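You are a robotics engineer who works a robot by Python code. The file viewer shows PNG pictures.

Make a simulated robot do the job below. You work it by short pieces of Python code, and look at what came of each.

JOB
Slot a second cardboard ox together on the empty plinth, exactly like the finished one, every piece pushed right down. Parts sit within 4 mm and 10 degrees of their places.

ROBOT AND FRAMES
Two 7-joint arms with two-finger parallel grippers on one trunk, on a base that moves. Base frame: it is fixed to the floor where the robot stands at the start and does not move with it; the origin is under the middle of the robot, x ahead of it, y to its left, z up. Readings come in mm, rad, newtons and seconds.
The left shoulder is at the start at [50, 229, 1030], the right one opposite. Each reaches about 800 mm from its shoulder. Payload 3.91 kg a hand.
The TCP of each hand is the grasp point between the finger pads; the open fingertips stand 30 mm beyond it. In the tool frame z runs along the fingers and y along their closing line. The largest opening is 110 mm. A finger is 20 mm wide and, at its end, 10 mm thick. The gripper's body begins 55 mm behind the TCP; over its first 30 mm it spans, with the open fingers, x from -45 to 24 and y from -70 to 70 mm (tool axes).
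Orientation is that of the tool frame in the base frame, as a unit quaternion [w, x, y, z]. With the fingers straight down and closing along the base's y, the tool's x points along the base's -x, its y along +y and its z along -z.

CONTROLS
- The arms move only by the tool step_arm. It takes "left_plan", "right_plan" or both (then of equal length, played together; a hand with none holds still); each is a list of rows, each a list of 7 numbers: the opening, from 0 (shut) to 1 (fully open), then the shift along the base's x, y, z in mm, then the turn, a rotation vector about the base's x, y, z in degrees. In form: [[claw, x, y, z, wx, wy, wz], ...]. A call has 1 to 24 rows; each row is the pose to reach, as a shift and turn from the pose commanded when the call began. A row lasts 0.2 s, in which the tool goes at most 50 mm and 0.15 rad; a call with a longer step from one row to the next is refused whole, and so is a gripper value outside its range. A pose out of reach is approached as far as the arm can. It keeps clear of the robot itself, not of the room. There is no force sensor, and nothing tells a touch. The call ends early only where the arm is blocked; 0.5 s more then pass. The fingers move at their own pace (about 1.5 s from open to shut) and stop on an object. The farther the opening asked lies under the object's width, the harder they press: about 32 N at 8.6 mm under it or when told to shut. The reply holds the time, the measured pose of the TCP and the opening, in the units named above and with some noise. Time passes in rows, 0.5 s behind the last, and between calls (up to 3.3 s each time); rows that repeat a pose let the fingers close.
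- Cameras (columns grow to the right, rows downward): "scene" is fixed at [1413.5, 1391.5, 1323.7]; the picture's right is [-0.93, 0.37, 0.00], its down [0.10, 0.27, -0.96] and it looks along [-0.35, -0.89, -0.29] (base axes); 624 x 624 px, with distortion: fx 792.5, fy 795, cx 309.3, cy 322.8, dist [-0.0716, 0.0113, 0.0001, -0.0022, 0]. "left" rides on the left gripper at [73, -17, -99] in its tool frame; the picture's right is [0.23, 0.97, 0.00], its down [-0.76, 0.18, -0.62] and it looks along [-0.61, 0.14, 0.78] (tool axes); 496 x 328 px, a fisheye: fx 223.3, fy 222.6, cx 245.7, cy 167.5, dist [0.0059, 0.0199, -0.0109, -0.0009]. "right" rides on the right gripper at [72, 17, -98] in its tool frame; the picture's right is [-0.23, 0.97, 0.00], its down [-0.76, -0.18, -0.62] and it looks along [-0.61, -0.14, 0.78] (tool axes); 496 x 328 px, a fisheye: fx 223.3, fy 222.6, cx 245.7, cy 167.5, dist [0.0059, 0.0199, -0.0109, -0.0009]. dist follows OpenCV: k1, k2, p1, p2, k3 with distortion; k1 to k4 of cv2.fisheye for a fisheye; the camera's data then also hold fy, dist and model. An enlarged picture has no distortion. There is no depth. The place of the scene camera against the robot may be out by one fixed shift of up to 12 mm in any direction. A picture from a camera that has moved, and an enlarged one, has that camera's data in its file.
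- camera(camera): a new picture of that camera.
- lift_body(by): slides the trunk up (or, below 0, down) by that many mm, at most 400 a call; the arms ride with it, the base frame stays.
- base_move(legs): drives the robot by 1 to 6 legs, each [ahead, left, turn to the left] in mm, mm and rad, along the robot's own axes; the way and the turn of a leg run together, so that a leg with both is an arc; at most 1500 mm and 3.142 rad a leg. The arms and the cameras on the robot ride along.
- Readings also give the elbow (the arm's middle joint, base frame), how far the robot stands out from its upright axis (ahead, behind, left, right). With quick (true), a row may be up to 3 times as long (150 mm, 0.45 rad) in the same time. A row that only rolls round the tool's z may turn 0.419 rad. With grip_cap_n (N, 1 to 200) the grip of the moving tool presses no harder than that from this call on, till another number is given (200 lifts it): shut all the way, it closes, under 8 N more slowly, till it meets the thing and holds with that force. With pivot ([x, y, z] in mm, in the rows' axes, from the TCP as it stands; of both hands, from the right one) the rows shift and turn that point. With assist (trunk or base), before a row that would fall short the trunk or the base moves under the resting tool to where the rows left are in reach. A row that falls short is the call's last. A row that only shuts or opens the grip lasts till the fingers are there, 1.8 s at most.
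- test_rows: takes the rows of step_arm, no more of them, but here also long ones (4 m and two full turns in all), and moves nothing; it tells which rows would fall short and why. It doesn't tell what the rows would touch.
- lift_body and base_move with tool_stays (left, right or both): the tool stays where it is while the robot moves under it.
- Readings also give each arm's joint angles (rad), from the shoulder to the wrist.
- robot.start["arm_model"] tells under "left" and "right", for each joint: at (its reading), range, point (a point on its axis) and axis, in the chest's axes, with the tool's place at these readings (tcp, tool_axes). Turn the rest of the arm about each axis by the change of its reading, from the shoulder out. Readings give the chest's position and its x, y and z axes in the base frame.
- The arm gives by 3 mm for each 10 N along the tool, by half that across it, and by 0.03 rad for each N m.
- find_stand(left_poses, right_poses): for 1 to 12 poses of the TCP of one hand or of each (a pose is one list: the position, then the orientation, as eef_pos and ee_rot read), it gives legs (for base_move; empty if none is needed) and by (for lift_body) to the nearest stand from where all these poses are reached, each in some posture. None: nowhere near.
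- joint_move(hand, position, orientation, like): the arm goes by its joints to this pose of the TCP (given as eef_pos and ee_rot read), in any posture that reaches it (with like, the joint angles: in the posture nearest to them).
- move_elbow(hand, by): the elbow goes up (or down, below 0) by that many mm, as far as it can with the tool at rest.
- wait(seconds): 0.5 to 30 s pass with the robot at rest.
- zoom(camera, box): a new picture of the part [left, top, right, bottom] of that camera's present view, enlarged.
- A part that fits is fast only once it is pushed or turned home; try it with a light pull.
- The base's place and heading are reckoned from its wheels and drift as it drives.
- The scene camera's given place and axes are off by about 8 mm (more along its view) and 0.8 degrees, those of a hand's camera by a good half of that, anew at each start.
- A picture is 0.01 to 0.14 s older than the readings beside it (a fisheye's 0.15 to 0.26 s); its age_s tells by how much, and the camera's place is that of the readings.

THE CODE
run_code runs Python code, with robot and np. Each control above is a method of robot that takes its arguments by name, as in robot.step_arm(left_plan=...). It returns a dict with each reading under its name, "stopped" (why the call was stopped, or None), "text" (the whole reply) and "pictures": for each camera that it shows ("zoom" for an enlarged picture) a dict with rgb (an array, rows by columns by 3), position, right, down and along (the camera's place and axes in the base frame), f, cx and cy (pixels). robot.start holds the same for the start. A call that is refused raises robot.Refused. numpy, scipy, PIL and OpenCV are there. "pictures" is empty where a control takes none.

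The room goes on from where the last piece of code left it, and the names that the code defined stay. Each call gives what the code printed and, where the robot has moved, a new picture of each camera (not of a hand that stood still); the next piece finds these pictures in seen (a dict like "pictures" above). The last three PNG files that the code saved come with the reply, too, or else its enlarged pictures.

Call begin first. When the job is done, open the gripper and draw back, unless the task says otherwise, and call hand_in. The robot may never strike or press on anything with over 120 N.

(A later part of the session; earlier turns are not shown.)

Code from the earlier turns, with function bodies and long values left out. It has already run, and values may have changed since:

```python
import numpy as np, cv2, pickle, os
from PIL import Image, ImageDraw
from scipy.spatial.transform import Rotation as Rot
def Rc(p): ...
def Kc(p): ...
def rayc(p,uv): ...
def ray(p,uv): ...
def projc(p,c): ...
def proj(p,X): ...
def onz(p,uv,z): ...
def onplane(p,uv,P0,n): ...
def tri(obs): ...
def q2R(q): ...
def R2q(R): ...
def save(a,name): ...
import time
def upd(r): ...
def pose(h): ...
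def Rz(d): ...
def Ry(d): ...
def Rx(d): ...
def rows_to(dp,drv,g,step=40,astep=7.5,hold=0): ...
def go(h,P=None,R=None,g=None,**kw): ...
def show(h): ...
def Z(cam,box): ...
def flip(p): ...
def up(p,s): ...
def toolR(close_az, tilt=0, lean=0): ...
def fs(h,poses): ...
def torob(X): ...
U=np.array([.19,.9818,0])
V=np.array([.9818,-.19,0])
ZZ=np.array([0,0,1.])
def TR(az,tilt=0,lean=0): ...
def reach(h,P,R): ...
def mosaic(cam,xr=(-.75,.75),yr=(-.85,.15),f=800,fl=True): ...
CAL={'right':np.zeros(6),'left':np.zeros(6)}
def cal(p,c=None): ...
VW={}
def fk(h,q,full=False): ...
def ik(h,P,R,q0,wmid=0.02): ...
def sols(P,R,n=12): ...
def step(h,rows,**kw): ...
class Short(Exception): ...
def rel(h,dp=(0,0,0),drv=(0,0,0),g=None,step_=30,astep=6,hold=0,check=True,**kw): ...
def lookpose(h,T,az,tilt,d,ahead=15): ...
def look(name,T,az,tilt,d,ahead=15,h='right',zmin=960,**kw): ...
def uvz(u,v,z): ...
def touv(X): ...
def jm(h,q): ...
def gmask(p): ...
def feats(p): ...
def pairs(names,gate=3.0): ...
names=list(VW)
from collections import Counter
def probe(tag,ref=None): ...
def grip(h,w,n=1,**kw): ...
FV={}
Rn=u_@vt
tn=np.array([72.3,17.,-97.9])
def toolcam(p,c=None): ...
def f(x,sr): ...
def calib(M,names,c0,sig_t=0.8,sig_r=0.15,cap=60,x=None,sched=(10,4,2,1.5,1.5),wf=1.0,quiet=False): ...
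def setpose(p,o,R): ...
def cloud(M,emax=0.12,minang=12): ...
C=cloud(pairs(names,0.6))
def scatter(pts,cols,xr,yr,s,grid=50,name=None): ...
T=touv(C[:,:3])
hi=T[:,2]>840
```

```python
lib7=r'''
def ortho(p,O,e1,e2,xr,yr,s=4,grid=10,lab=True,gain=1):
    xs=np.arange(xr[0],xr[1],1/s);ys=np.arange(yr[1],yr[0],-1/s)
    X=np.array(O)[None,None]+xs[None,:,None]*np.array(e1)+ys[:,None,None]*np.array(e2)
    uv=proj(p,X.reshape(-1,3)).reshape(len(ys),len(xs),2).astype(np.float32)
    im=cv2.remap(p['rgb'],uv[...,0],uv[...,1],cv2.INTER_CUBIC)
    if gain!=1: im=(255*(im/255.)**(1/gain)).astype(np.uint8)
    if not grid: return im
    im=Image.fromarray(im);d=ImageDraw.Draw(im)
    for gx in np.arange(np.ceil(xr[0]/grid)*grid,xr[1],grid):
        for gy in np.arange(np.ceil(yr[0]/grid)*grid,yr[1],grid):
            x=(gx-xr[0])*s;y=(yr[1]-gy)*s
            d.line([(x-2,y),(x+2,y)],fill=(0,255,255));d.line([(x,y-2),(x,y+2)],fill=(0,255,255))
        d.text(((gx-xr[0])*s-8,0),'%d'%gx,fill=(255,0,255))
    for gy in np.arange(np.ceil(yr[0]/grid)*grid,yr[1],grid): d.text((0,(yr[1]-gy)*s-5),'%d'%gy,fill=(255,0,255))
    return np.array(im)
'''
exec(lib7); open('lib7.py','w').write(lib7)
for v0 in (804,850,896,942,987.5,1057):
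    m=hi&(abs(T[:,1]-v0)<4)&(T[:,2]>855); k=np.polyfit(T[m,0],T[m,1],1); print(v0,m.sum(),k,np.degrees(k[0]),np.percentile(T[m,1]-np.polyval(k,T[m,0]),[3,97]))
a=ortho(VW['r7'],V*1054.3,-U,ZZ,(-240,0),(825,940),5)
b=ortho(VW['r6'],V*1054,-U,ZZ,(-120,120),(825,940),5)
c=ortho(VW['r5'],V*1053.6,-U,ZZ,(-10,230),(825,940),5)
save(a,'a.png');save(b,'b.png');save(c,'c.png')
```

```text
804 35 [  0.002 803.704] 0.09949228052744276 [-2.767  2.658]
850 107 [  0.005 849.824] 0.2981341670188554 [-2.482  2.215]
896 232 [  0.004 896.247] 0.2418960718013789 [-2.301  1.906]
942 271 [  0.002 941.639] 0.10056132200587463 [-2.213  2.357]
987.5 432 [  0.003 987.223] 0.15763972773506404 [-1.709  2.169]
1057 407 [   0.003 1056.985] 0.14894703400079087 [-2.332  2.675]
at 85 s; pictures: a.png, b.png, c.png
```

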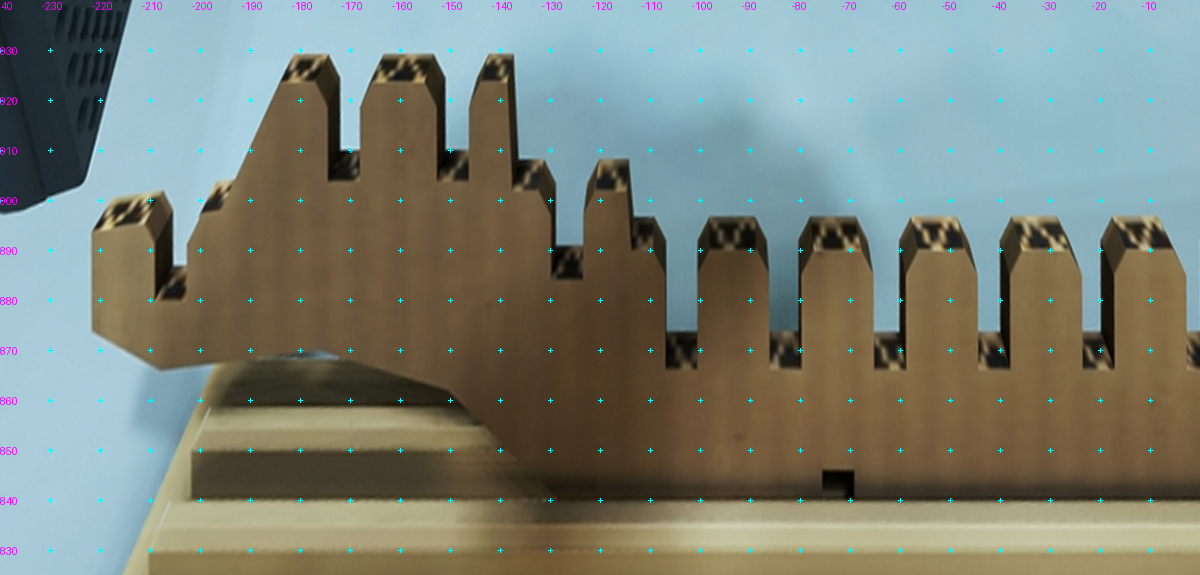

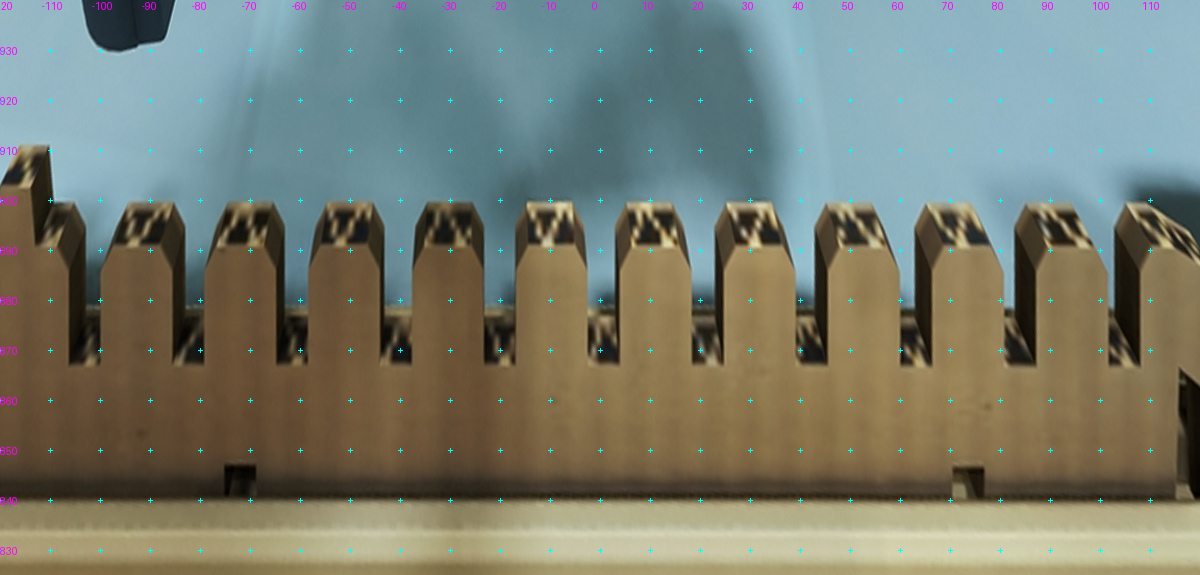

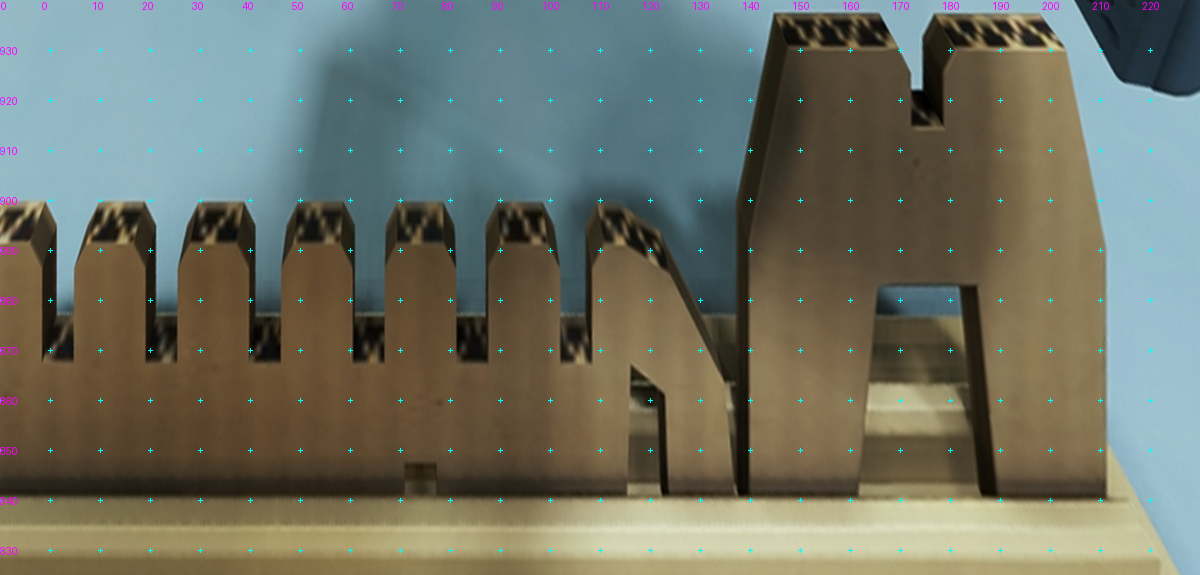

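```python
from scipy.sparse import lil_matrix
def tracks(M):
    par={}
    def fd(a):
        while par.setdefault(a,a)!=a: a=par[a]
        return a
    for a,b,ua,ub in M:
        ka=(a,round(ua[0],2),round(ua[1],2));kb=(b,round(ub[0],2),round(ub[1],2)); par[fd(ka)]=fd(kb)
    G={}
    for k in list(par): G.setdefault(fd(k),[]).append(k)
    return [g for g in G.values() if len(set(k[0] for k in g))==len(g)]
def fullBA(TRK,names,sig_t=0.6,sig_r=0.12,it=12):
    idx={n:i for i,n in enumerate(names)};N=len(names)
    X=[];O_=[];keep=[]
    for g in TRK:
        x,e=tri([(VW[k[0]],k[1:]) for k in g])
        if max(e)<0.8:
            O_+=[(idx[k[0]],len(X),k[1],k[2]) for k in g];X.append(x)
    X=np.array(X);O_=np.array(O_);ci=O_[:,0].astype(int);pi=O_[:,1].astype(int)
    d=np.array([rayc(VW[names[c]],o[2:])[0]*([-1,-1,1] if VW[names[c]]['flipped'] else 1) for c,o in zip(ci,O_)]);n=d[:,:2]/d[:,2:]
    c=CAL['right']
    o0=np.array([(VW[k]['nom'][0]+VW[k]['tcp']+VW[k]['R']@tn)/2+VW[k]['nom'][1].T@c[:3] for k in names]);R0=np.array([Rot.from_rotvec(c[3:]).as_matrix()@VW[k]['nom'][1] for k in names])
    o=np.array([VW[k]['position'] for k in names]);R=np.array([np.diag([-1,-1,1] if VW[k]['flipped'] else [1,1,1])@Rc(VW[k]) for k in names])
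    import scipy.sparse as sp, scipy.sparse.linalg as spl
    for k in range(it):
        Y=X[pi]-o[ci];C_=np.einsum('nij,nj->ni',R[ci],Y);r=800*(C_[:,:2]/C_[:,2:]-n)
        Jp=np.zeros((len(r),2,3));Jp[:,0,0]=Jp[:,1,1]=800/C_[:,2];Jp[:,:,2]=-800*C_[:,:2]/C_[:,2:]**2
        JX=Jp@R[ci];sk=np.zeros((len(r),3,3));sk[:,0,1]=-Y[:,2];sk[:,0,2]=Y[:,1];sk[:,1,0]=Y[:,2];sk[:,1,2]=-Y[:,0];sk[:,2,0]=-Y[:,1];sk[:,2,1]=Y[:,0]
        Jr=-JX@sk
        e=np.linalg.norm(r,axis=1);w=1/np.sqrt(1+(e/max(0.4,2*0.6**k))**2)/0.4
        rows=np.arange(2*len(r)).reshape(-1,2,1)+np.zeros((1,1,9),int)
        cols=np.concatenate([6*ci[:,None]+np.arange(6),6*N+3*pi[:,None]+np.arange(3)],1)[:,None,:]+np.zeros((1,2,1),int)
        J=sp.csr_matrix(((np.concatenate([-JX,Jr,JX],2)*w[:,None,None]).ravel(),(rows.ravel(),cols.ravel())),shape=(2*len(r),6*N+3*len(X)))
        pe=np.c_[o-o0,Rot.from_matrix(R0.transpose(0,2,1)@R).as_rotvec()].ravel();pw=np.tile([1/sig_t]*3+[1/np.radians(sig_r)]*3,N)**2
        H=J.T@J+sp.diags(np.r_[pw,np.full(3*len(X),1e-4)]);g=J.T@(r*w[:,None]).ravel()+np.r_[pw*pe,np.zeros(3*len(X))]
        dx=-spl.spsolve(H.tocsc(),g);dc=dx[:6*N].reshape(-1,6)
        o=o+dc[:,:3];R=R@Rot.from_rotvec(dc[:,3:]).as_matrix();X=X+dx[6*N:].reshape(-1,3)
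    print('pts',len(X),'obs',len(r),'med',np.median(e))
    for k,a,b,p_ in zip(names,o,R,pe.reshape(-1,6)): setpose(VW[k],a,b); print(k,p_[:3].round(2),np.degrees(p_[3:]).round(2))
    return X,pi,ci,e
TRK=tracks(pairs(names,0.8)); print(Counter(len(g) for g in TRK))
Xr,pi,ci,e=fullBA(TRK,names)
cnt=np.bincount(pi);T=touv(Xr);gd=cnt>=3
for v0,z0 in ((1057,889),(1057,865),(1057,922.5),(987.5,928.5),(850,867)):
    m=(abs(T[:,1]-v0)<3.5)&(abs(T[:,2]-z0)<2); print(v0,z0,m.sum(),np.median(T[m,2]),np.polyfit(T[m,0],T[m,2],1),np.std(T[m,2]))
a=ortho(VW['r9'],ZZ*910,V,U,(925,1005),(90,180),10,grid=5)
b=ortho(VW['r9'],ZZ*928.5,V,U,(970,1005),(90,180),10,grid=5)
save(np.hstack([a,b]),'a.png')
```

```text
Counter({2: 1141, 3: 357, 4: 181, 5: 72, 6: 18, 7: 7, 8: 1})
pts 1646 obs 4123 med 0.10839587703525053
r1 [ 0.7  -0.79 -0.6 ] [-0.16 -0.12 -0.04]
r2 [-0.31 -0.13  0.31] [0.11 0.06 0.01]
r3 [-1.37 -0.73 -0.91] [-0.13  0.05 -0.13]
r4 [-1.05 -0.28  1.05] [ 0.16  0.05 -0.04]
r5 [1.13 0.12 0.01] [-0.03  0.05  0.02]
r6 [0.19 0.86 0.62] [ 0.23 -0.04  0.06]
r7 [ 0.56 -0.21 -0.06] [ 0.01 -0.11  0.07]
r8 [ 0.04  0.98 -0.03] [ 0.01  0.01 -0.04]
r9 [ 0.31 -0.02 -0.23] [-0.18  0.18  0.26]
r10 [-0.19  0.19 -0.16] [-0.16 -0.1   0.1 ]
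1057 889 132 888.641353526572 [ -0.002 888.699] 0.5069068636296282
1057 865 62 864.7481064518519 [  0.001 864.724] 0.5932467476346335
1057 922.5 21 922.042787751771 [ -0.007 923.214] 0.4952218820120053
987.5 928.5 63 928.2999344350384 [ -0.004 928.791] 0.3885156905809265
850 867 112 866.9261102918106 [ -0.002 867.214] 0.5468475770042641
at 85 s; pictures: a.png
```

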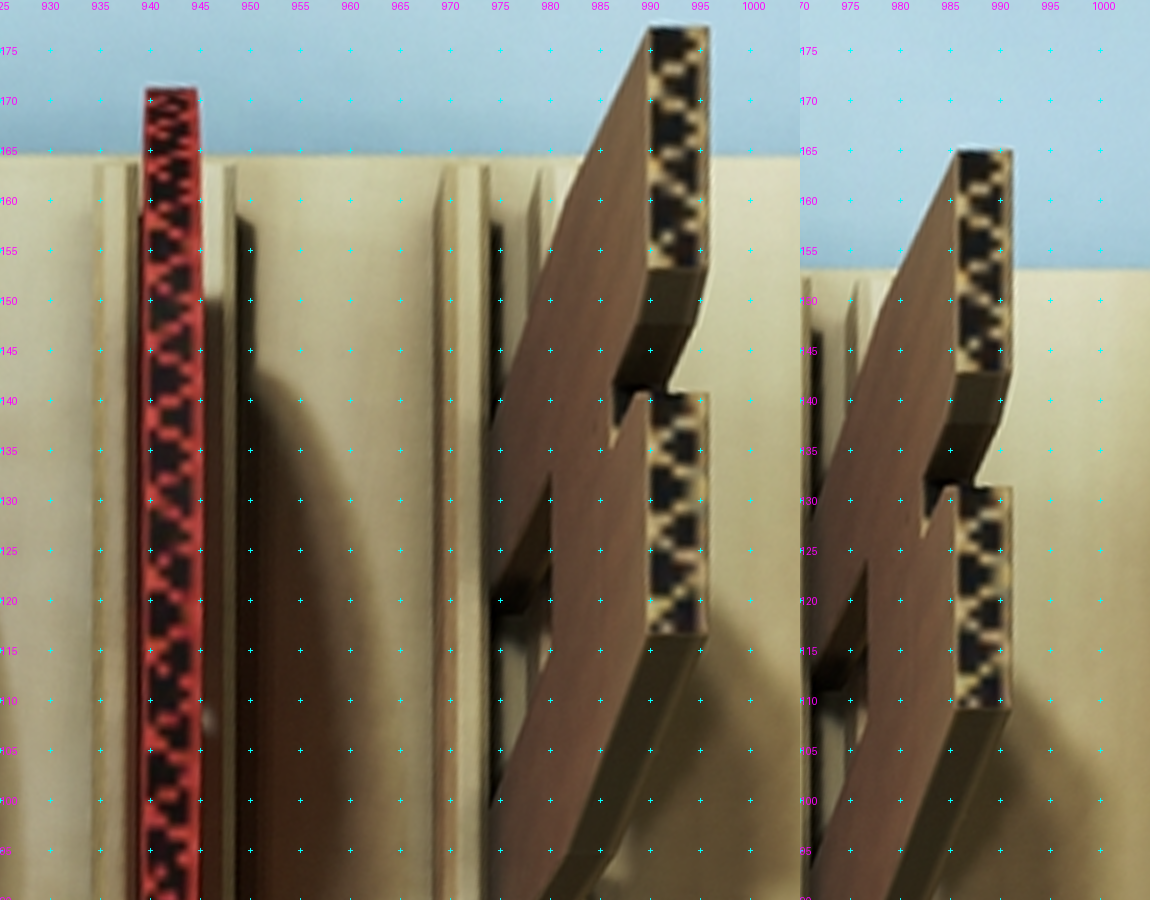

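```python
RU=U+0.003*V;RU/=np.linalg.norm(RU);RV=np.cross(RU,ZZ)
TH=5.6
ROW=[None,757.9,803.9,849.9,895.9,941.9,987.8,1057.2]
def ro(view,row,ur,zr=(825,935),s=4,**k): return ortho(VW[view],RV*(ROW[row]-TH/2),RU,ZZ,ur,zr,s,**k)
save(np.vstack([np.hstack([ro('r4',row,(-200,-60),(830,920),3),ro('r3',row,(-70,70),(830,920),3),ro('r2',row,(65,205),(830,920),3)]) for row in (6,5,4,3)]),'a.png')
save(np.vstack([ro('r1',row,(-50,210),(830,900),4.6) for row in (3,2,1)]),'b.png')
save(np.vstack([ro('r7',7,(0,240),(835,930),5),ro('r6',7,(-130,110),(835,900),5),np.hstack([ro('r5',7,(-230,-110),(835,935),5),ro('r7',6,(80,200),(835,935),5)])]),'c.png')
```

```text
at 85 s; pictures: a.png, b.png, c.png
```

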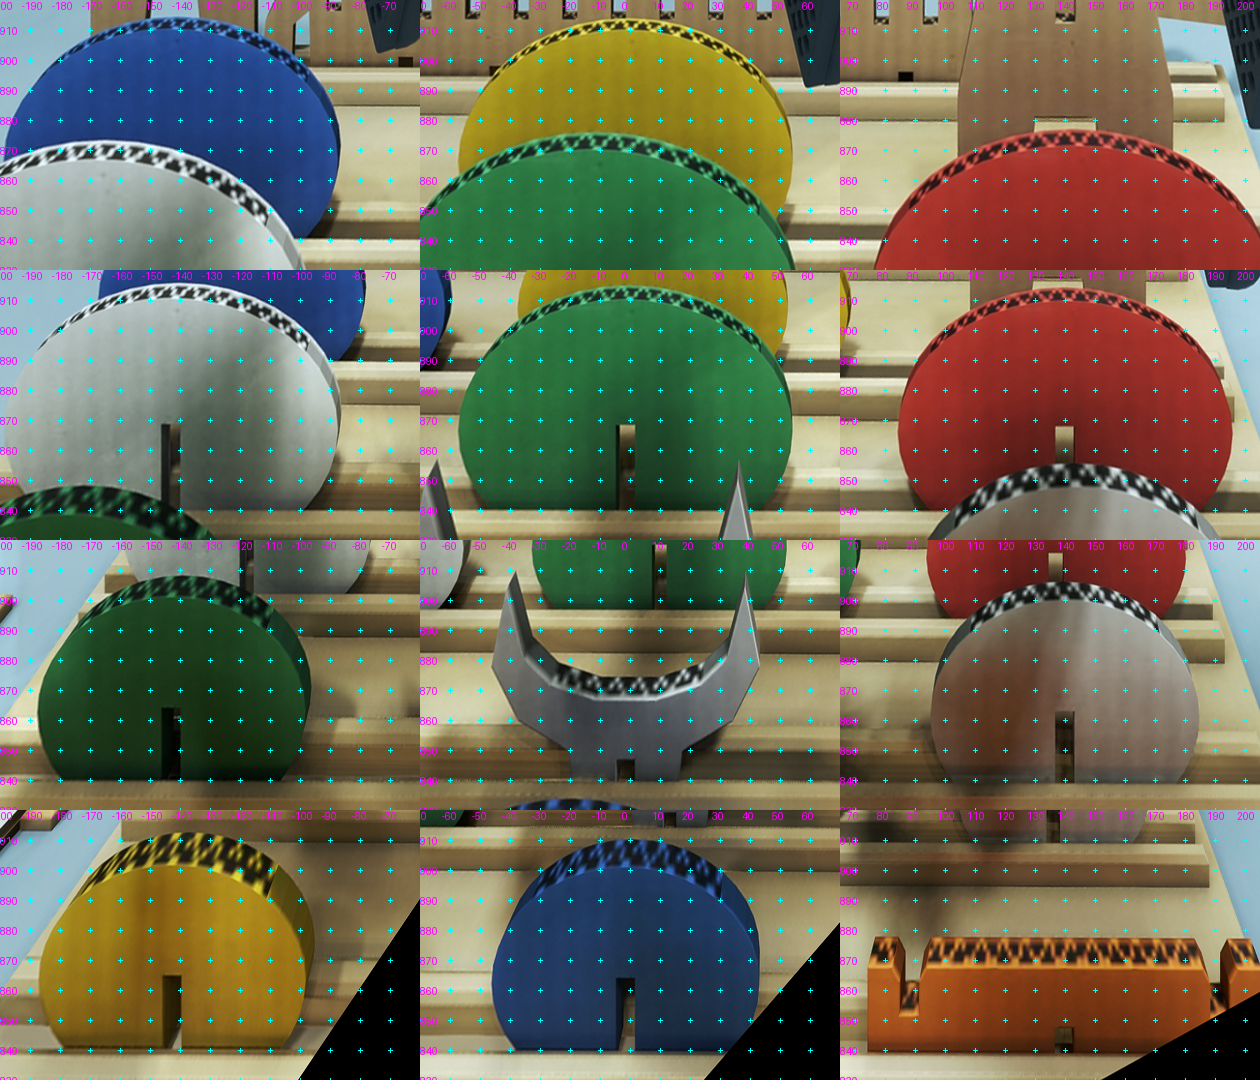

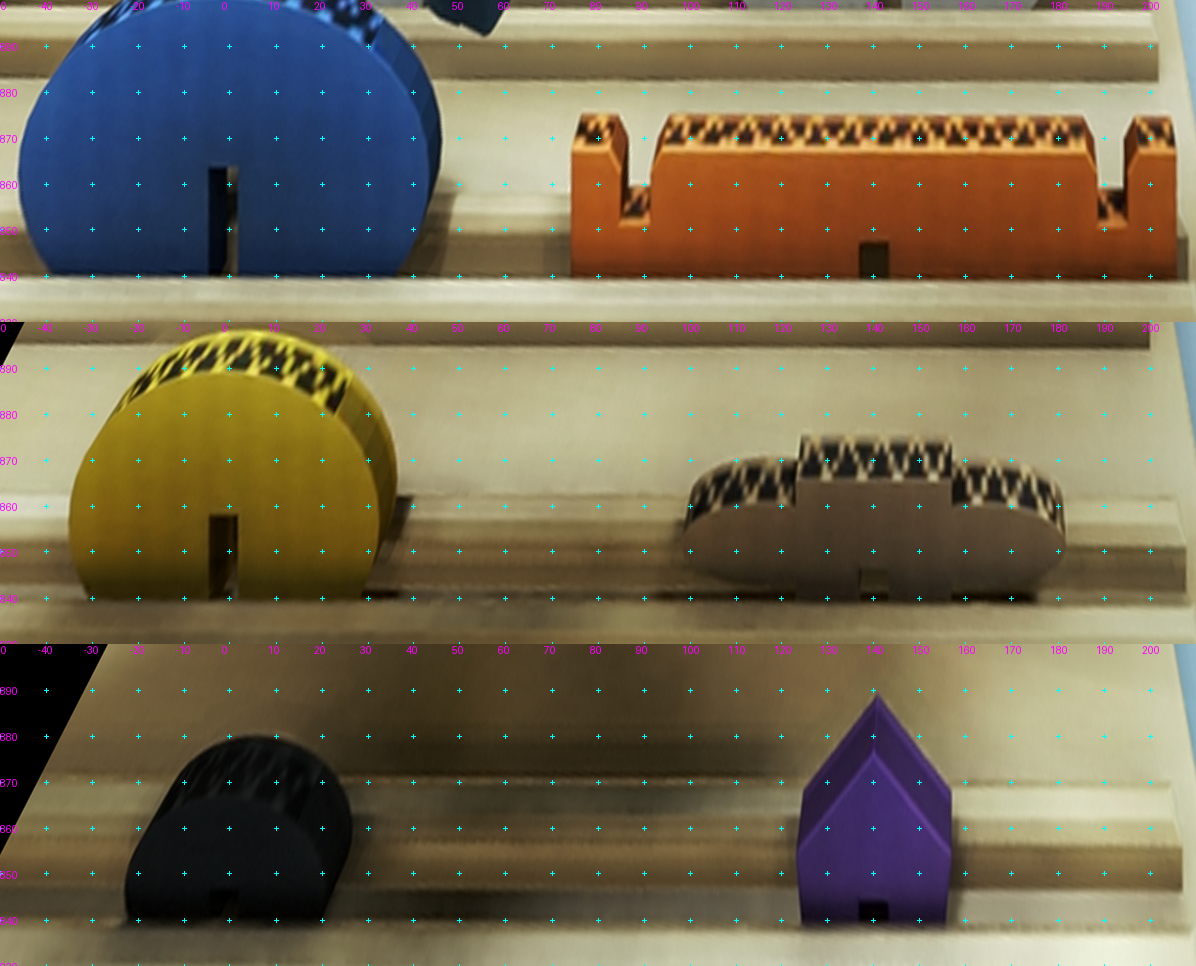

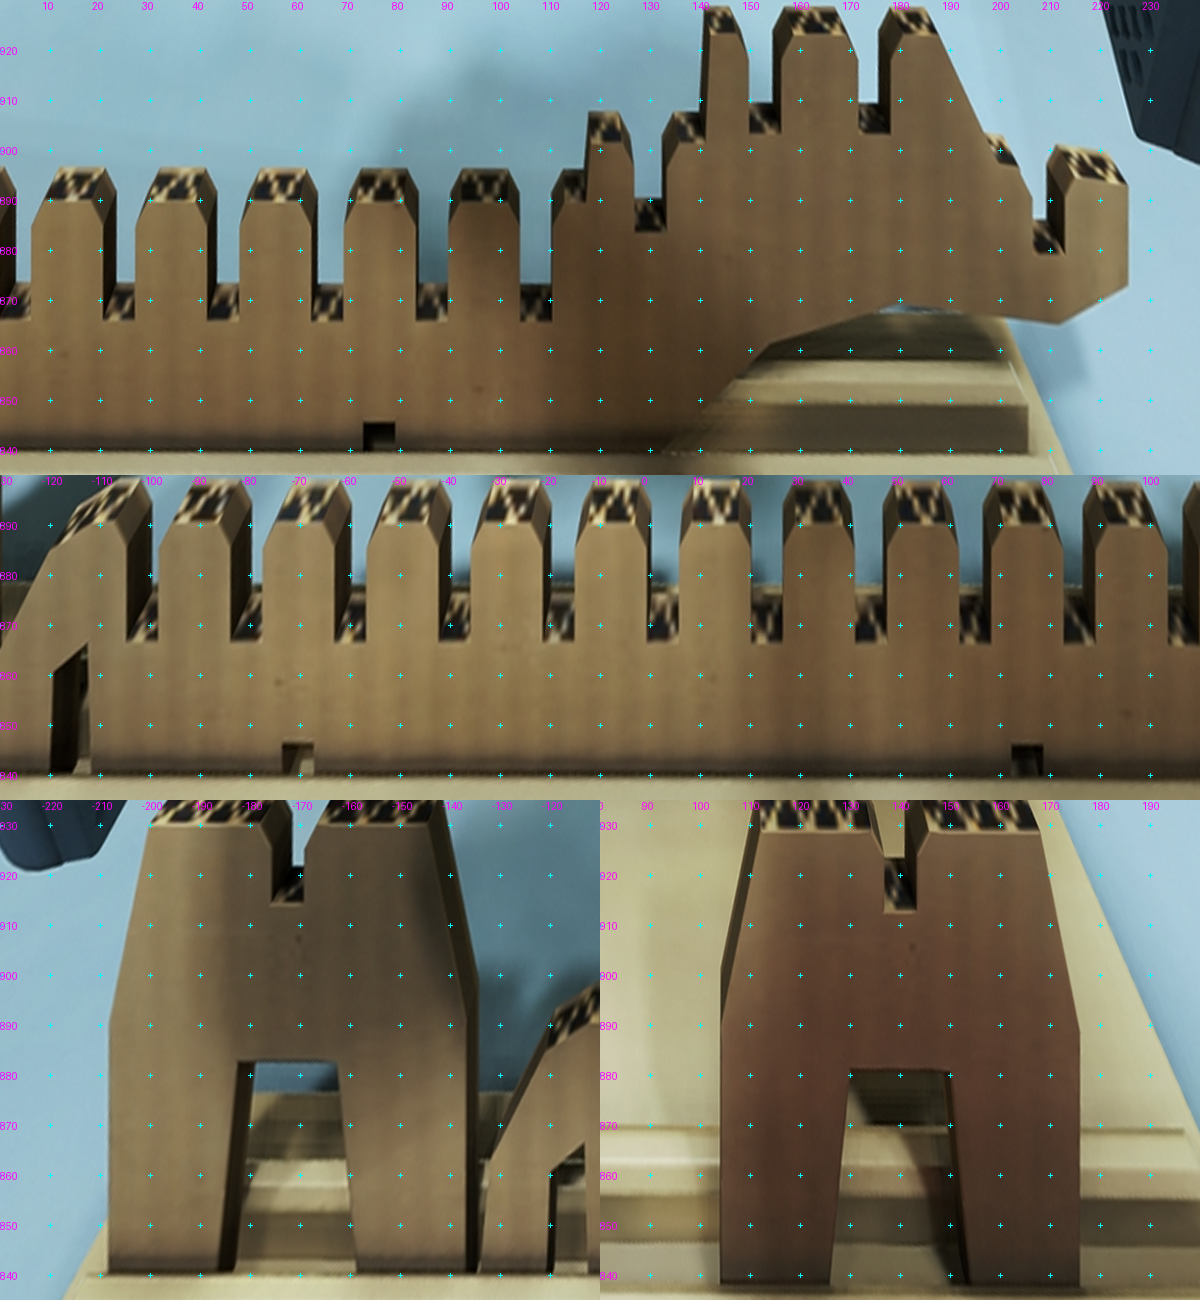

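```python
for nm,a,b in (('far rear corner',(911,402),(1002,346)),('rear holder near-rear foot',(585,525),(846,624)),('front holder near-rear foot',(372,254),(392,473)),('rear stop top',(567,470),(802,570)),('front stop top',(358,214),(358,431)),('rear far stop',(734,333),(838,358)),('front far stop',(509,132),(472,274))):
    X,e=tri([(VW['p1'],a),(VW['p2'],b)]); print(nm,X,touv(X),e)
ft=toolcam(FV[20]); 
a=ortho(ft,np.array([10.,0,0]),[0,-1,0],[0,0,-1],(-40,40),(-35,40),8,grid=5,gain=2)
ft=toolcam(FV[0]); 
b=ortho(ft,np.array([10.,0,0]),[0,-1,0],[0,0,-1],(-40,40),(-35,40),8,grid=5,gain=2)
save(np.hstack([a,b]),'a.png')
save(np.hstack([ortho(VW[k],ZZ*866,V,U,(960,1140),(300,560),3.4) for k in('p1','p2')]),'b.png')
```

```text
far rear corner [1196.337  142.982  848.758] [ 367.684 1147.398  848.758] [0.42, 0.42]
rear holder near-rear foot [1072.829  160.196  849.504] [ 361.118 1022.866  849.504] [0.27, 0.27]
front holder near-rear foot [1041.318  304.333  849.515] [496.644 964.542 849.515] [0.01, 0.01]
rear stop top [1073.769  173.96   861.936] [ 374.81  1021.174  861.936] [0.4, 0.4]
front stop top [1041.622  316.841  862.96 ] [508.983 962.465 862.96 ] [0.06, 0.06]
rear far stop [1150.968  190.658  861.214] [ 405.872 1093.795  861.214] [0.07, 0.07]
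front far stop [1119.55   333.918  861.829] [ 540.555 1035.729  861.829] [0.2, 0.2]
at 85 s; pictures: a.png, b.png
```

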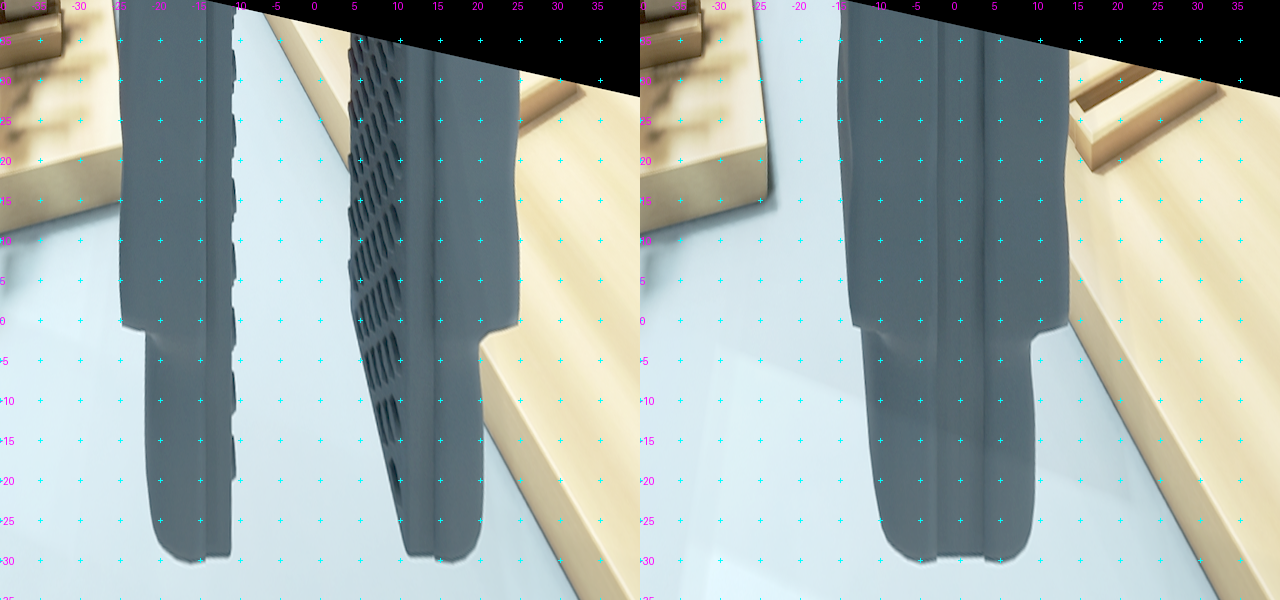

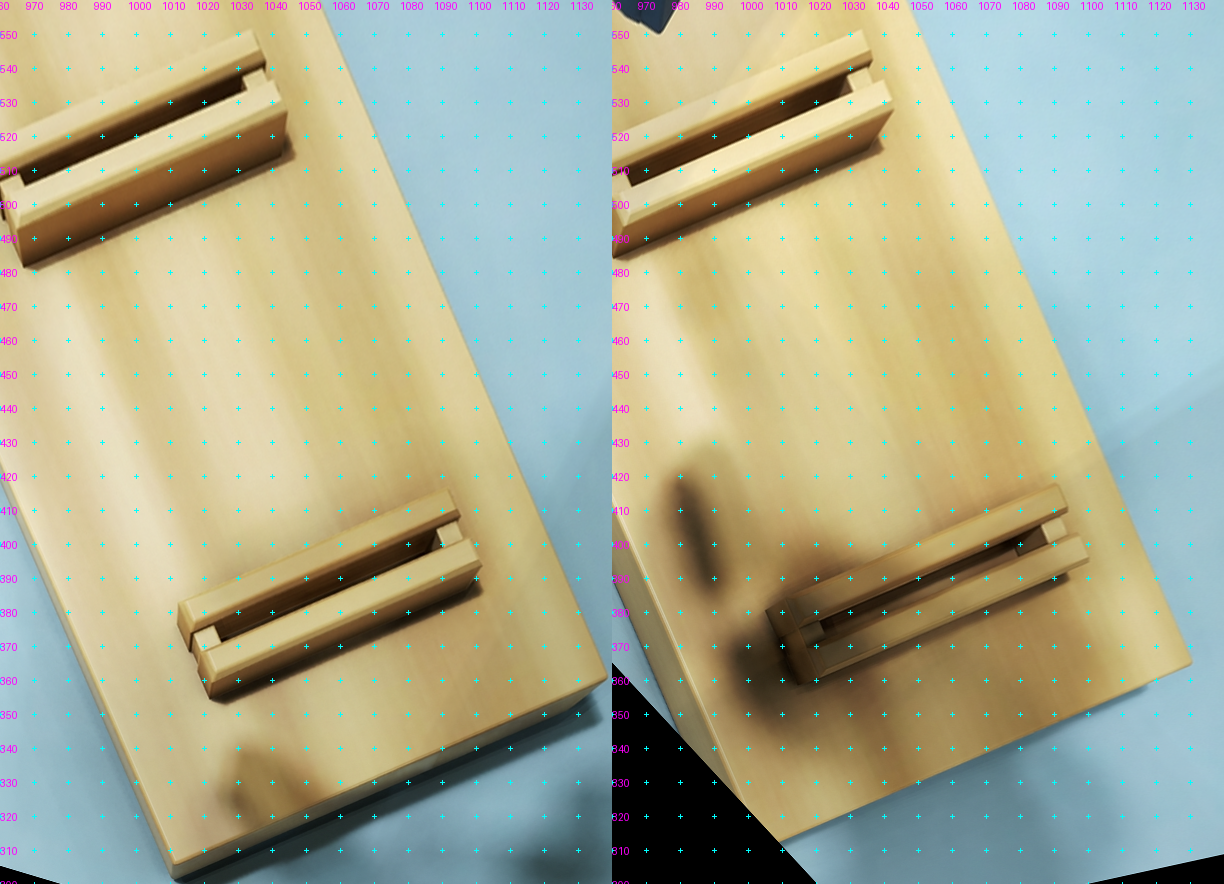

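```python
lib8=r'''
TH=5.6;SW=3.2
def sym(half): 
    h=np.array(half,float); return np.r_[h,(h*[-1,1])[::-1]]
def dedupe(P):
    P=np.array(P,float); k=np.linalg.norm(P-np.roll(P,1,0),axis=1)>1e-6; return P[k]
def ccw(P):
    P=dedupe(P); A=np.sum(P[:,0]*np.roll(P[:,1],-1)-P[:,1]*np.roll(P[:,0],-1)); return P if A>0 else P[::-1]
CH=(2.5,5.0)
def botslot(d): return [(SW,d),(SW,CH[1]),(SW+CH[0],0)]
def disc(a,b,yc,d,n=24):
    t0=-np.arcsin(min(yc/b,0.999)); t=np.linspace(t0,np.pi/2,n)
    return ccw(sym(botslot(d)+list(zip(a*np.cos(t),yc+b*np.sin(t)))))
class Plate:
    def __init__(s,poly,O,e1,e2,t=None,name='',ymin=-1e9):
        s.poly=ccw(poly);s.O=np.array(O,float);s.e1=np.array(e1,float);s.e2=np.array(e2,float);s.n=np.cross(s.e1,s.e2);s.t=TH if t is None else t;s.name=name;s.ymin=ymin;s._m=None
    @property
    def R(s): return np.c_[s.e1,s.e2,s.n]
    def moved(s,R=np.eye(3),t=np.zeros(3),c=np.zeros(3)):
        q=Plate.__new__(Plate);q.__dict__.update(s.__dict__);q.O=R@(s.O-c)+c+t;q.e1=R@s.e1;q.e2=R@s.e2;q.n=R@s.n;return q
    def W(s,L): return np.array(L,float).reshape(-1,3)@s.R.T+s.O
    def L(s,X): return (np.array(X,float).reshape(-1,3)-s.O)@s.R
    def mask(s):
        key=s.poly.tobytes()
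        if key not in MASKS:
            if len(MASKS)>300: MASKS.clear()
            lo=s.poly.min(0)-1;sz=((s.poly.max(0)+1-lo)*5).astype(int);m=np.zeros((sz[1],sz[0]),np.uint8)
            cv2.fillPoly(m,[np.round((s.poly-lo)*5).astype(np.int32)],1);MASKS[key]=(lo,cv2.erode(m,np.ones((3,3),np.uint8)))
        return MASKS[key]
    def blocks(s,X,o):
        A=s.L(X);B=s.L(o)[0];D=B-A;h=s.t/2-0.15
        dz=np.where(abs(D[:,2])<1e-9,1e-9,D[:,2]);t0=(-h-A[:,2])/dz;t1=(h-A[:,2])/dz
        lo_=np.clip(np.minimum(t0,t1),0,1);hi_=np.clip(np.maximum(t0,t1),0,1);ok=hi_>lo_
        lo,m=s.mask();out=np.zeros(len(A),bool)
        if not ok.any(): return out
        ns=int(np.clip(np.max((hi_-lo_)[ok]*np.linalg.norm(D[ok,:2],axis=1))/2.5,4,60))
        tt=lo_[ok,None]+(hi_-lo_)[ok,None]*np.linspace(0.02,0.98,ns)[None]
        P=((A[ok,None,:2]+tt[...,None]*D[ok,None,:2]-lo)*5).round().astype(int)
        ins=(P[...,0]>=0)&(P[...,1]>=0)&(P[...,0]<m.shape[1])&(P[...,1]<m.shape[0])
        out[ok]=(ins&(m[P[...,1].clip(0,m.shape[0]-1),P[...,0].clip(0,m.shape[1]-1)]>0)).any(1);return out
    def samples(s,o,ds=1.5,crease=True):
        # rows: edge index, fraction, side
        P=s.poly;Q=np.roll(P,-1,0);c=s.L(o)[0];out=[]
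        for i,(a,b) in enumerate(zip(P,Q)):
            l=np.linalg.norm(b-a);k=max(1,int(l/ds));fr=(np.arange(k)+.5)/k
            if l>8: fr=fr[(fr*l>1)&((1-fr)*l>1)]
            nn=np.array([b[1]-a[1],a[0]-b[0]])/l;rim=nn@(c[:2]-a)>0
            for side in (1,-1):
                face=side*c[2]>s.t/2
                if (face!=rim) or (crease and face and rim):
                    out+=[(i,f,side) for f in fr if (a+f*(b-a))[1]>s.ymin]
        return np.array(out).reshape(-1,3)
    def pts(s,S):
        i=S[:,0].astype(int);a=s.poly[i];b=s.poly[(i+1)%len(s.poly)]
        X=s.W(np.c_[a+S[:,1:2]*(b-a),S[:,2]*s.t/2]);T=np.c_[b-a,np.zeros(len(a))]@s.R.T
        return X,T/np.linalg.norm(T,axis=1,keepdims=True)
MASKS={}
def camtool(p):
    # tool pose that goes with this picture's camera pose
    c=CAL[p['hand']];Rm=Rot.from_rotvec(c[3:]).as_matrix()@Rn;tm=tn+Rn.T@c[:3]
    R=np.diag([-1,-1,1] if p['flipped'] else [1,1,1])@Rc(p);Rt=R.T@Rm
    return np.array(p['position'])-Rt@tm,Rt
def gripper(P,R,w,m=0.8):
    out=[]
    for sy in (1,-1):
        prof=np.array([(w/2-m*0.3,30+m),(w/2+10.5+m,30+m),(w/2+10.5+m,1+m),(w/2+15+m,1+m),(w/2+15+m,-55),(w/2-m*.3,-55)])*[sy,1]
        out.append(Plate(prof,P,R[:,1],R[:,2],t=20+2*m))
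    out.append(Plate([(-72,-53),(72,-53),(72,-100),(-72,-100)],P+R[:,0]*(-8),R[:,1],R[:,2],t=80))
    return out
def lab(p):
    if '_lab' not in p:
        g=(p['rgb'].astype(np.float32)/255)**0.6*255
        p['_lab']=cv2.GaussianBlur(g,(0,0),0.8)
    return p['_lab']
def visible(pl,p,occ,ds=1.5,crease=True):
    o=np.array(p['position']);S=pl.samples(o,ds,crease)
    if not len(S): return S
    X,T=pl.pts(S);uv=proj(p,X);H,W=p['rgb'].shape[:2]
    ok=(uv[:,0]>6)&(uv[:,1]>6)&(uv[:,0]<W-7)&(uv[:,1]<H-7)&((X-o)@np.array(p['along'])>10)
    ok&=np.linalg.norm(proj(p,X+T*0.5)-uv,axis=1)>0.12*0.5*p['f']/np.linalg.norm(X-o,axis=1)
    for q in occ:
        if ok.any(): ok[ok]&=~q.blocks(X[ok],o)
    return S[ok]
def profile(p,X,T,r):
    uv=proj(p,X);t=proj(p,X+T*0.3)-uv;t/=np.linalg.norm(t,axis=1,keepdims=True);n=np.c_[-t[:,1],t[:,0]]
    ss=np.arange(-r-1,r+1.01,0.5);I=0
    for k in (-2,0,2):
        q=(uv[:,None]+ss[None,:,None]*n[:,None]+k*t[:,None]).astype(np.float32)
        I=I+cv2.remap(lab(p),q[...,0],q[...,1],cv2.INTER_LINEAR,borderMode=cv2.BORDER_REPLICATE)/3
    G=np.linalg.norm(I[:,4:]-I[:,:-4],axis=2)/2
    return uv,n,ss[2:-2],G
def search(p,X,T,r):
    uv,n,ss,G=profile(p,X,T,r)
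    pk=np.zeros_like(G,bool);pk[:,1:-1]=(G[:,1:-1]>=G[:,2:])&(G[:,1:-1]>G[:,:-2])
    sc=np.where(pk,np.sqrt(G)*np.exp(-.5*(ss/(0.7*r))**2),0);j=sc.argmax(1).clip(1,len(ss)-2);i=np.arange(len(j))
    a,b,c=G[i,j-1],G[i,j],G[i,j+1];d=ss[j]+0.5*np.clip(0.5*(a-c)/np.minimum(a-2*b+c,-1e-6),-1,1)
    w=np.where(sc.max(1)>0,np.clip((b-1.5)/6,0,1),0)
    return uv+n*d[:,None],n,w,d
def occl(p,extra=()):
    o=list(extra)
    if 'hand' in p: o+=gripper(*camtool(p),p['w'])
    return o
def fit(make,x0,sig,views,occ=(),rs=(10,6,4,2.5,2.5),ds=1.5,crease=True,verbose=True,viewf=None):
    x=np.array(x0,float);x0=x.copy();sig=np.array(sig,float)
    for r in rs:
        pls=make(x);D=[]
        for p in views:
            oc=occl(p,list(occ)+pls)
            for k,pl in enumerate(pls):
                S=visible(pl,p,oc,ds,crease)
                if len(S)==0: continue
                X,T=pl.pts(S);q,n,w,d=search(p,X,T,r);D.append((p,k,S,q,n,w))
        def raw(x):
            pls=make(x);return np.concatenate([((proj(p,pls[k].pts(S)[0])-q)*n).sum(1) for p,k,S,q,n,w in D])
        w=np.concatenate([d[5] for d in D])
        for it in range(3):
            e=raw(x);J=np.array([(raw(x+np.eye(len(x))[i]*min(sig[i],1)*0.02)-e)/(min(sig[i],1)*0.02) for i in range(len(x))]).T
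            sc=max(0.5,r/(2.5+it));ww=w/(1+(e/sc)**2)**2/1.5**2
            H=J.T@(J*ww[:,None])+np.diag(1/sig**2);x=x-np.linalg.solve(H,J.T@(ww*e)+(x-x0)/sig**2)
    e=raw(x);g=w>0.3
    info=dict(n=int(g.sum()),N=len(g),med=float(np.median(abs(e[g]))),inl=float(np.mean(abs(e[g])<1)),sd=np.sqrt(np.diag(np.linalg.inv(H))))
    if verbose: print('fit',x.round(2),'sd',info['sd'].round(2),'n %d/%d med %.2f inl %.2f'%(info['n'],info['N'],info['med'],info['inl']))
    return x,info
def overlay(p,pls,occ=(),box=None,s=1,col=(255,0,255),gain=1.3,ds=1.0):
    im=(255*(p['rgb']/255.)**(1/gain)).astype(np.uint8);oc=occl(p,list(occ)+list(pls));uvs=[]
    for pl in pls:
        S=visible(pl,p,oc,ds)
        if len(S): uvs.append(proj(p,pl.pts(S)[0]))
    uvs=np.concatenate(uvs) if uvs else np.zeros((0,2))
    if box=='auto': box=np.r_[uvs.min(0)-30,uvs.max(0)+30].clip(0,[im.shape[1],im.shape[0]]*2).astype(int)
    if box is None: box=[0,0,im.shape[1],im.shape[0]]
    im=cv2.resize(im[box[1]:box[3],box[0]:box[2]],None,fx=s,fy=s,interpolation=cv2.INTER_CUBIC)
    for u in uvs: cv2.circle(im,tuple((((u-box[:2]+.5)*s-.5)*16).round().astype(int).tolist()),14,col,-1,cv2.LINE_AA,4)
    return im
'''
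exec(lib8); open('lib8.py','w').write(lib8)
ZF=829.
DS={'L':[55.5,43,38.5,39.3],'M':[44.5,38,33.5,35],'S':[33.5,32,27.5,29]}
RACK={'blueL':(6,-142,'L'),'yellowL':(6,-1.5,'L'),'whiteL':(5,-142.5,'L'),'greenL':(5,-1.5,'L'),'redL':(5,140,'L'),'greenM':(4,-143,'M'),'whiteM':(4,140,'M'),'yellowM':(3,-142.7,'M'),'blueM':(3,-1.5,'M'),'yellowS':(2,-1.5,'S'),'redS':(2,-142.7,'S')}
def rackplate(poly,u,v,z=ZF,**k): return Plate(poly,RU*u+RV*v+ZZ*z,RU,ZZ,ymin=14,**k)
RP={k:rackplate(disc(*DS[s]),u,ROW[r],name=k) for k,(r,u,s) in RACK.items()}
RV_=[VW[n] for n in names]
FITD={}
t=time.time()
for k,(r,u,s) in RACK.items():
    print(k,end=' ')
    mk=lambda x:[rackplate(disc(*x[2:6]),x[0],x[1],t=x[6])]
    FITD[k],_=fit(mk,[u,ROW[r]]+DS[s]+[TH],[3,1.5,2,2,2,2,.3],RV_,occ=[p for kk,p in RP.items() if kk!=k],rs=(6,4,2.5,2.5),ds=2.5)
    RP[k]=mk(FITD[k])[0]
print(time.time()-t)
save(overlay(VW['r3'],list(RP.values())),'a.png')
```

```text
blueL fit [-143.37  988.3    55.8    44.02   37.29   38.81    5.57] sd [0.09 0.07 0.08 0.19 0.18 0.57 0.08] n 532/538 med 0.38 inl 0.81
yellowL fit [ -1.85 988.32  55.86  44.34  36.74  38.12   5.3 ] sd [0.05 0.05 0.06 0.2  0.19 0.63 0.05] n 667/672 med 0.31 inl 0.88
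whiteL fit [-143.46  942.42   55.88   43.94   37.4    39.05    5.63] sd [0.08 0.06 0.1  0.21 0.17 0.46 0.08] n 385/402 med 0.26 inl 0.88
greenL fit [ -1.84 942.21  55.81  44.13  37.1   39.01   5.39] sd [0.04 0.06 0.06 0.17 0.16 0.32 0.08] n 559/569 med 0.24 inl 0.89
redL fit [139.87 941.99  55.81  44.03  36.95  38.95   5.68] sd [0.06 0.04 0.08 0.22 0.18 0.32 0.07] n 650/653 med 0.34 inl 0.85
greenM fit [-143.54  896.46   44.81   38.9    32.34   34.22    5.54] sd [0.23 0.24 0.13 0.32 0.41 0.55 0.14] n 174/178 med 0.19 inl 0.88
whiteM fit [139.83 896.34  44.95  39.24  31.74  33.26   5.18] sd [0.06 0.04 0.09 0.31 0.26 0.4  0.08] n 427/435 med 0.35 inl 0.84
yellowM fit [-143.56  850.56   44.78   38.86   32.43   34.39    5.61] sd [0.26 0.19 0.14 0.34 0.49 0.61 0.11] n 165/166 med 0.24 inl 0.84
blueM fit [ -1.91 850.33  44.78  38.92  32.33  34.22   5.57] sd [0.06 0.05 0.08 0.28 0.22 0.37 0.08] n 338/344 med 0.22 inl 0.88
yellowS fit [ -2.07 804.53  33.79  32.7   26.6   27.98   5.53] sd [0.09 0.06 0.12 0.57 0.49 0.64 0.11] n 184/190 med 0.22 inl 0.89
redS fit [-142.93  804.51   33.81   32.64   27.48   29.      5.6 ] sd [1.06 0.38 0.3  0.74 1.56 2.   0.12] n 54/65 med 0.20 inl 0.91
9.414104700088501
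at 85 s; pictures: a.png
```

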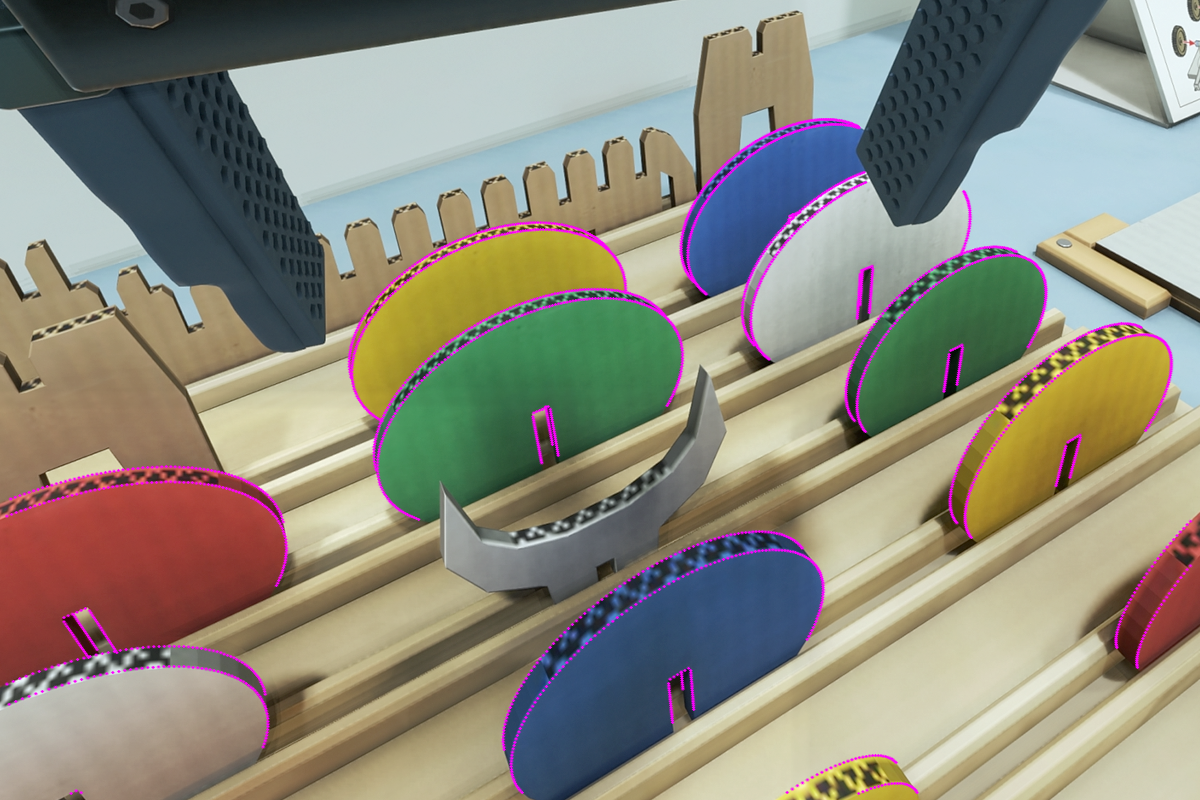

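```python
lib9=r'''
def topslot(x,floor,tl,tr=None,ch=(2.5,4.8)):
    tr=tl if tr is None else tr
    return [(x-SW-ch[0],tl),(x-SW,tl-ch[1]),(x-SW,floor),(x+SW,floor),(x+SW,tr-ch[1]),(x+SW+ch[0],tr)]
def upslot(x,d): return [(x+SW+CH[0],0),(x+SW,CH[1]),(x+SW,d),(x-SW,d),(x-SW,CH[1]),(x-SW-CH[0],0)]
def spine(p):
    s0,pit,top,fl,l1,ld,xy,fy,ty,xe,xh,fh,th,xm,fm=p[:15]
    o=[(-63.3,6),(-61.5,33.5),(-49.5,56.2)]
    for i in range(11): o+=topslot(s0+i*pit,fl,top)
    o+=[(187.6,top),(188.6,ty)]+topslot(xy,fy,ty)+[(211.8,ty),(212.6,th)]+topslot(xe,fh,th)+topslot(xh,fh,th)
    o+=[(257.8,th),(268.3,70.5)]+topslot(xm,fm,67.3,65.3)+[(296,63.8),(296,43.8),(282,36.3),(250,39.3),(224,32.2),(193,0)]
    o+=upslot(l1,ld)+upslot(0,ld)+[(-41.5,0),(-42,37),(-49.3,31.5),(-49.5,6)]
    return np.array(o)
def leg(p):
    w,ys,wt,H,fl,wi,hi,wb=p
    return sym([(wi,hi),(wb,0),(w,0),(w,ys),(wt,H),(SW+2.5,H),(SW,H-4.8),(SW,fl)])
def yoke(p):
    w,H,d,xs,fl=p
    return sym(botslot(d)+[(17,0),(22,9),(w,9),(w,H)]+topslot(xs,fl,H)[::-1])
def ears(p):
    w,H,d,xc,a,yc,b=p
    t0=np.arccos(np.clip((w-xc)/a,-1,1));t=np.linspace(-t0,t0,17)
    return sym(botslot(d)+[(w,0)]+list(zip(xc+a*np.cos(t),yc+b*np.sin(t)))+[(w,H)])
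def horns(p):
    d=p[0]
    return sym(botslot(d)+[(p[1],0),(p[1],p[2]),(p[3],p[4]),(p[5],p[6]),(p[7],p[8]),(p[9],p[10]),(p[11],p[12]),(p[13],p[14])])
def peg(p):
    d,wb,w,ys,H=p
    return sym(botslot(d)+[(wb,0),(w,ys),(0,H)])
'''
exec(lib9); open('lib9.py','w').write(lib9)
SP=[-31.1,20.83,60,36,146,16,200.3,54.3,72,223.5,245.3,74,93.7,280.3,50.3]
LG=[36,60,28,100,84,10,52,14.5]
RP['spine']=rackplate(spine(SP),-70.5,1057.6); RP['legA']=rackplate(leg(LG),139.8,988.3); RP['legB']=rackplate(leg(LG),-172.3,1057.6)
PP={'yoke':(yoke,[65.5,38,18.3,51.6,22],139.8,850.4),'ears':(ears,[17,36,17,25,16.5,22.5,8.5],139.8,804.5),'horns':(horns,[17.5,18.5,20,36,31,44.5,49,38.5,73,33,51,22,42,8,37.5],-1.9,896.4),
    'muzzle':(lambda p:disc(*p),[21.3,21.3,16.5,17],-1.9,758.5),'pegA':(peg,[15,15.5,16.8,25,47],139.8,758.5)}
for k,(fn,p0,u,v) in PP.items(): RP[k]=rackplate(fn(p0),u,v)
PP['spine']=(spine,SP,-70.5,1057.6);PP['legA']=(leg,LG,139.8,988.3);PP['legB']=(leg,LG,-172.3,1057.6)
PAR={}
for k,(fn,p0,u,v) in PP.items():
    print(k,end=' ')
    mk=lambda x:[rackplate(fn(x[2:]),x[0],x[1])]
    sg=[3,1.5]+[2]*len(p0)
    if k=='spine': sg[3]=0.1
    x,_=fit(mk,[u,v]+list(p0),sg,RV_,occ=[p for kk,p in RP.items() if kk!=k],rs=(5,3,2.5),ds=2)
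    RP[k]=mk(x)[0];PAR[k]=x[2:];RP[k].name=k
save(overlay(VW['r7'],list(RP.values())),'a.png');save(overlay(VW['r1'],list(RP.values()),box=[500,0,1200,560],s=1.8),'b.png');save(overlay(VW['r5'],list(RP.values())),'c.png')
```

```text
yoke fit [139.79 850.12  65.85  37.78  18.41  51.89  21.84] sd [0.05 0.03 0.08 0.08 0.43 0.07 0.28] n 747/766 med 0.35 inl 0.85
ears fit [139.67 804.23  17.05  35.63  17.11  24.62  17.25  21.85   8.81] sd [0.15 0.07 0.21 0.22 0.54 0.95 1.   0.35 0.39] n 263/289 med 0.26 inl 0.81
horns fit [ -1.72 896.    17.76  18.62  20.72  36.28  30.85  44.9   49.58  39.04  72.15  33.55  51.19  21.49  41.08   8.88  37.33] sd [0.05 0.05 0.31 0.23 0.33 0.33 0.42 0.14 0.42 0.16 0.58 0.23 0.49 0.7  0.38 0.96 0.17] n 706/812 med 0.52 inl 0.74
muzzle fit [ -2.2  758.53  21.8   20.68  15.52  16.46] sd [0.11 0.07 0.17 0.84 0.74 0.85] n 125/129 med 0.10 inl 0.92
pegA fit [139.46 758.43  14.31  15.21  16.82  24.35  46.27] sd [0.12 0.11 0.5  0.88 0.28 0.5  0.52] n 113/117 med 0.24 inl 0.82
spine fit [ -70.54 1057.95  -31.92   20.96   59.66   35.93  146.19   15.52  200.71   53.7    71.26  223.68  245.7    73.59   93.1   280.8    49.48] sd [0.05 0.03 0.06 0.01 0.07 0.1  0.16 0.28 0.07 0.26 0.13 0.07 0.08 0.18 0.12 0.14 0.28] n 4506/4692 med 0.36 inl 0.83
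legA fit [140.05 988.08  36.08  59.51  27.99  99.76  83.84  10.    51.51  14.81] sd [0.04 0.03 0.04 0.47 0.07 0.08 0.24 0.09 0.15 0.16] n 1474/1509 med 0.33 inl 0.87
legB fit [-173.3  1058.2    35.89   60.05   27.92  100.14   84.28    9.98   51.94   15.12] sd [0.08 0.09 0.06 0.65 0.13 0.16 0.35 0.13 0.19 0.24] n 827/836 med 0.22 inl 0.95
at 85 s; pictures: a.png, b.png, c.png
```

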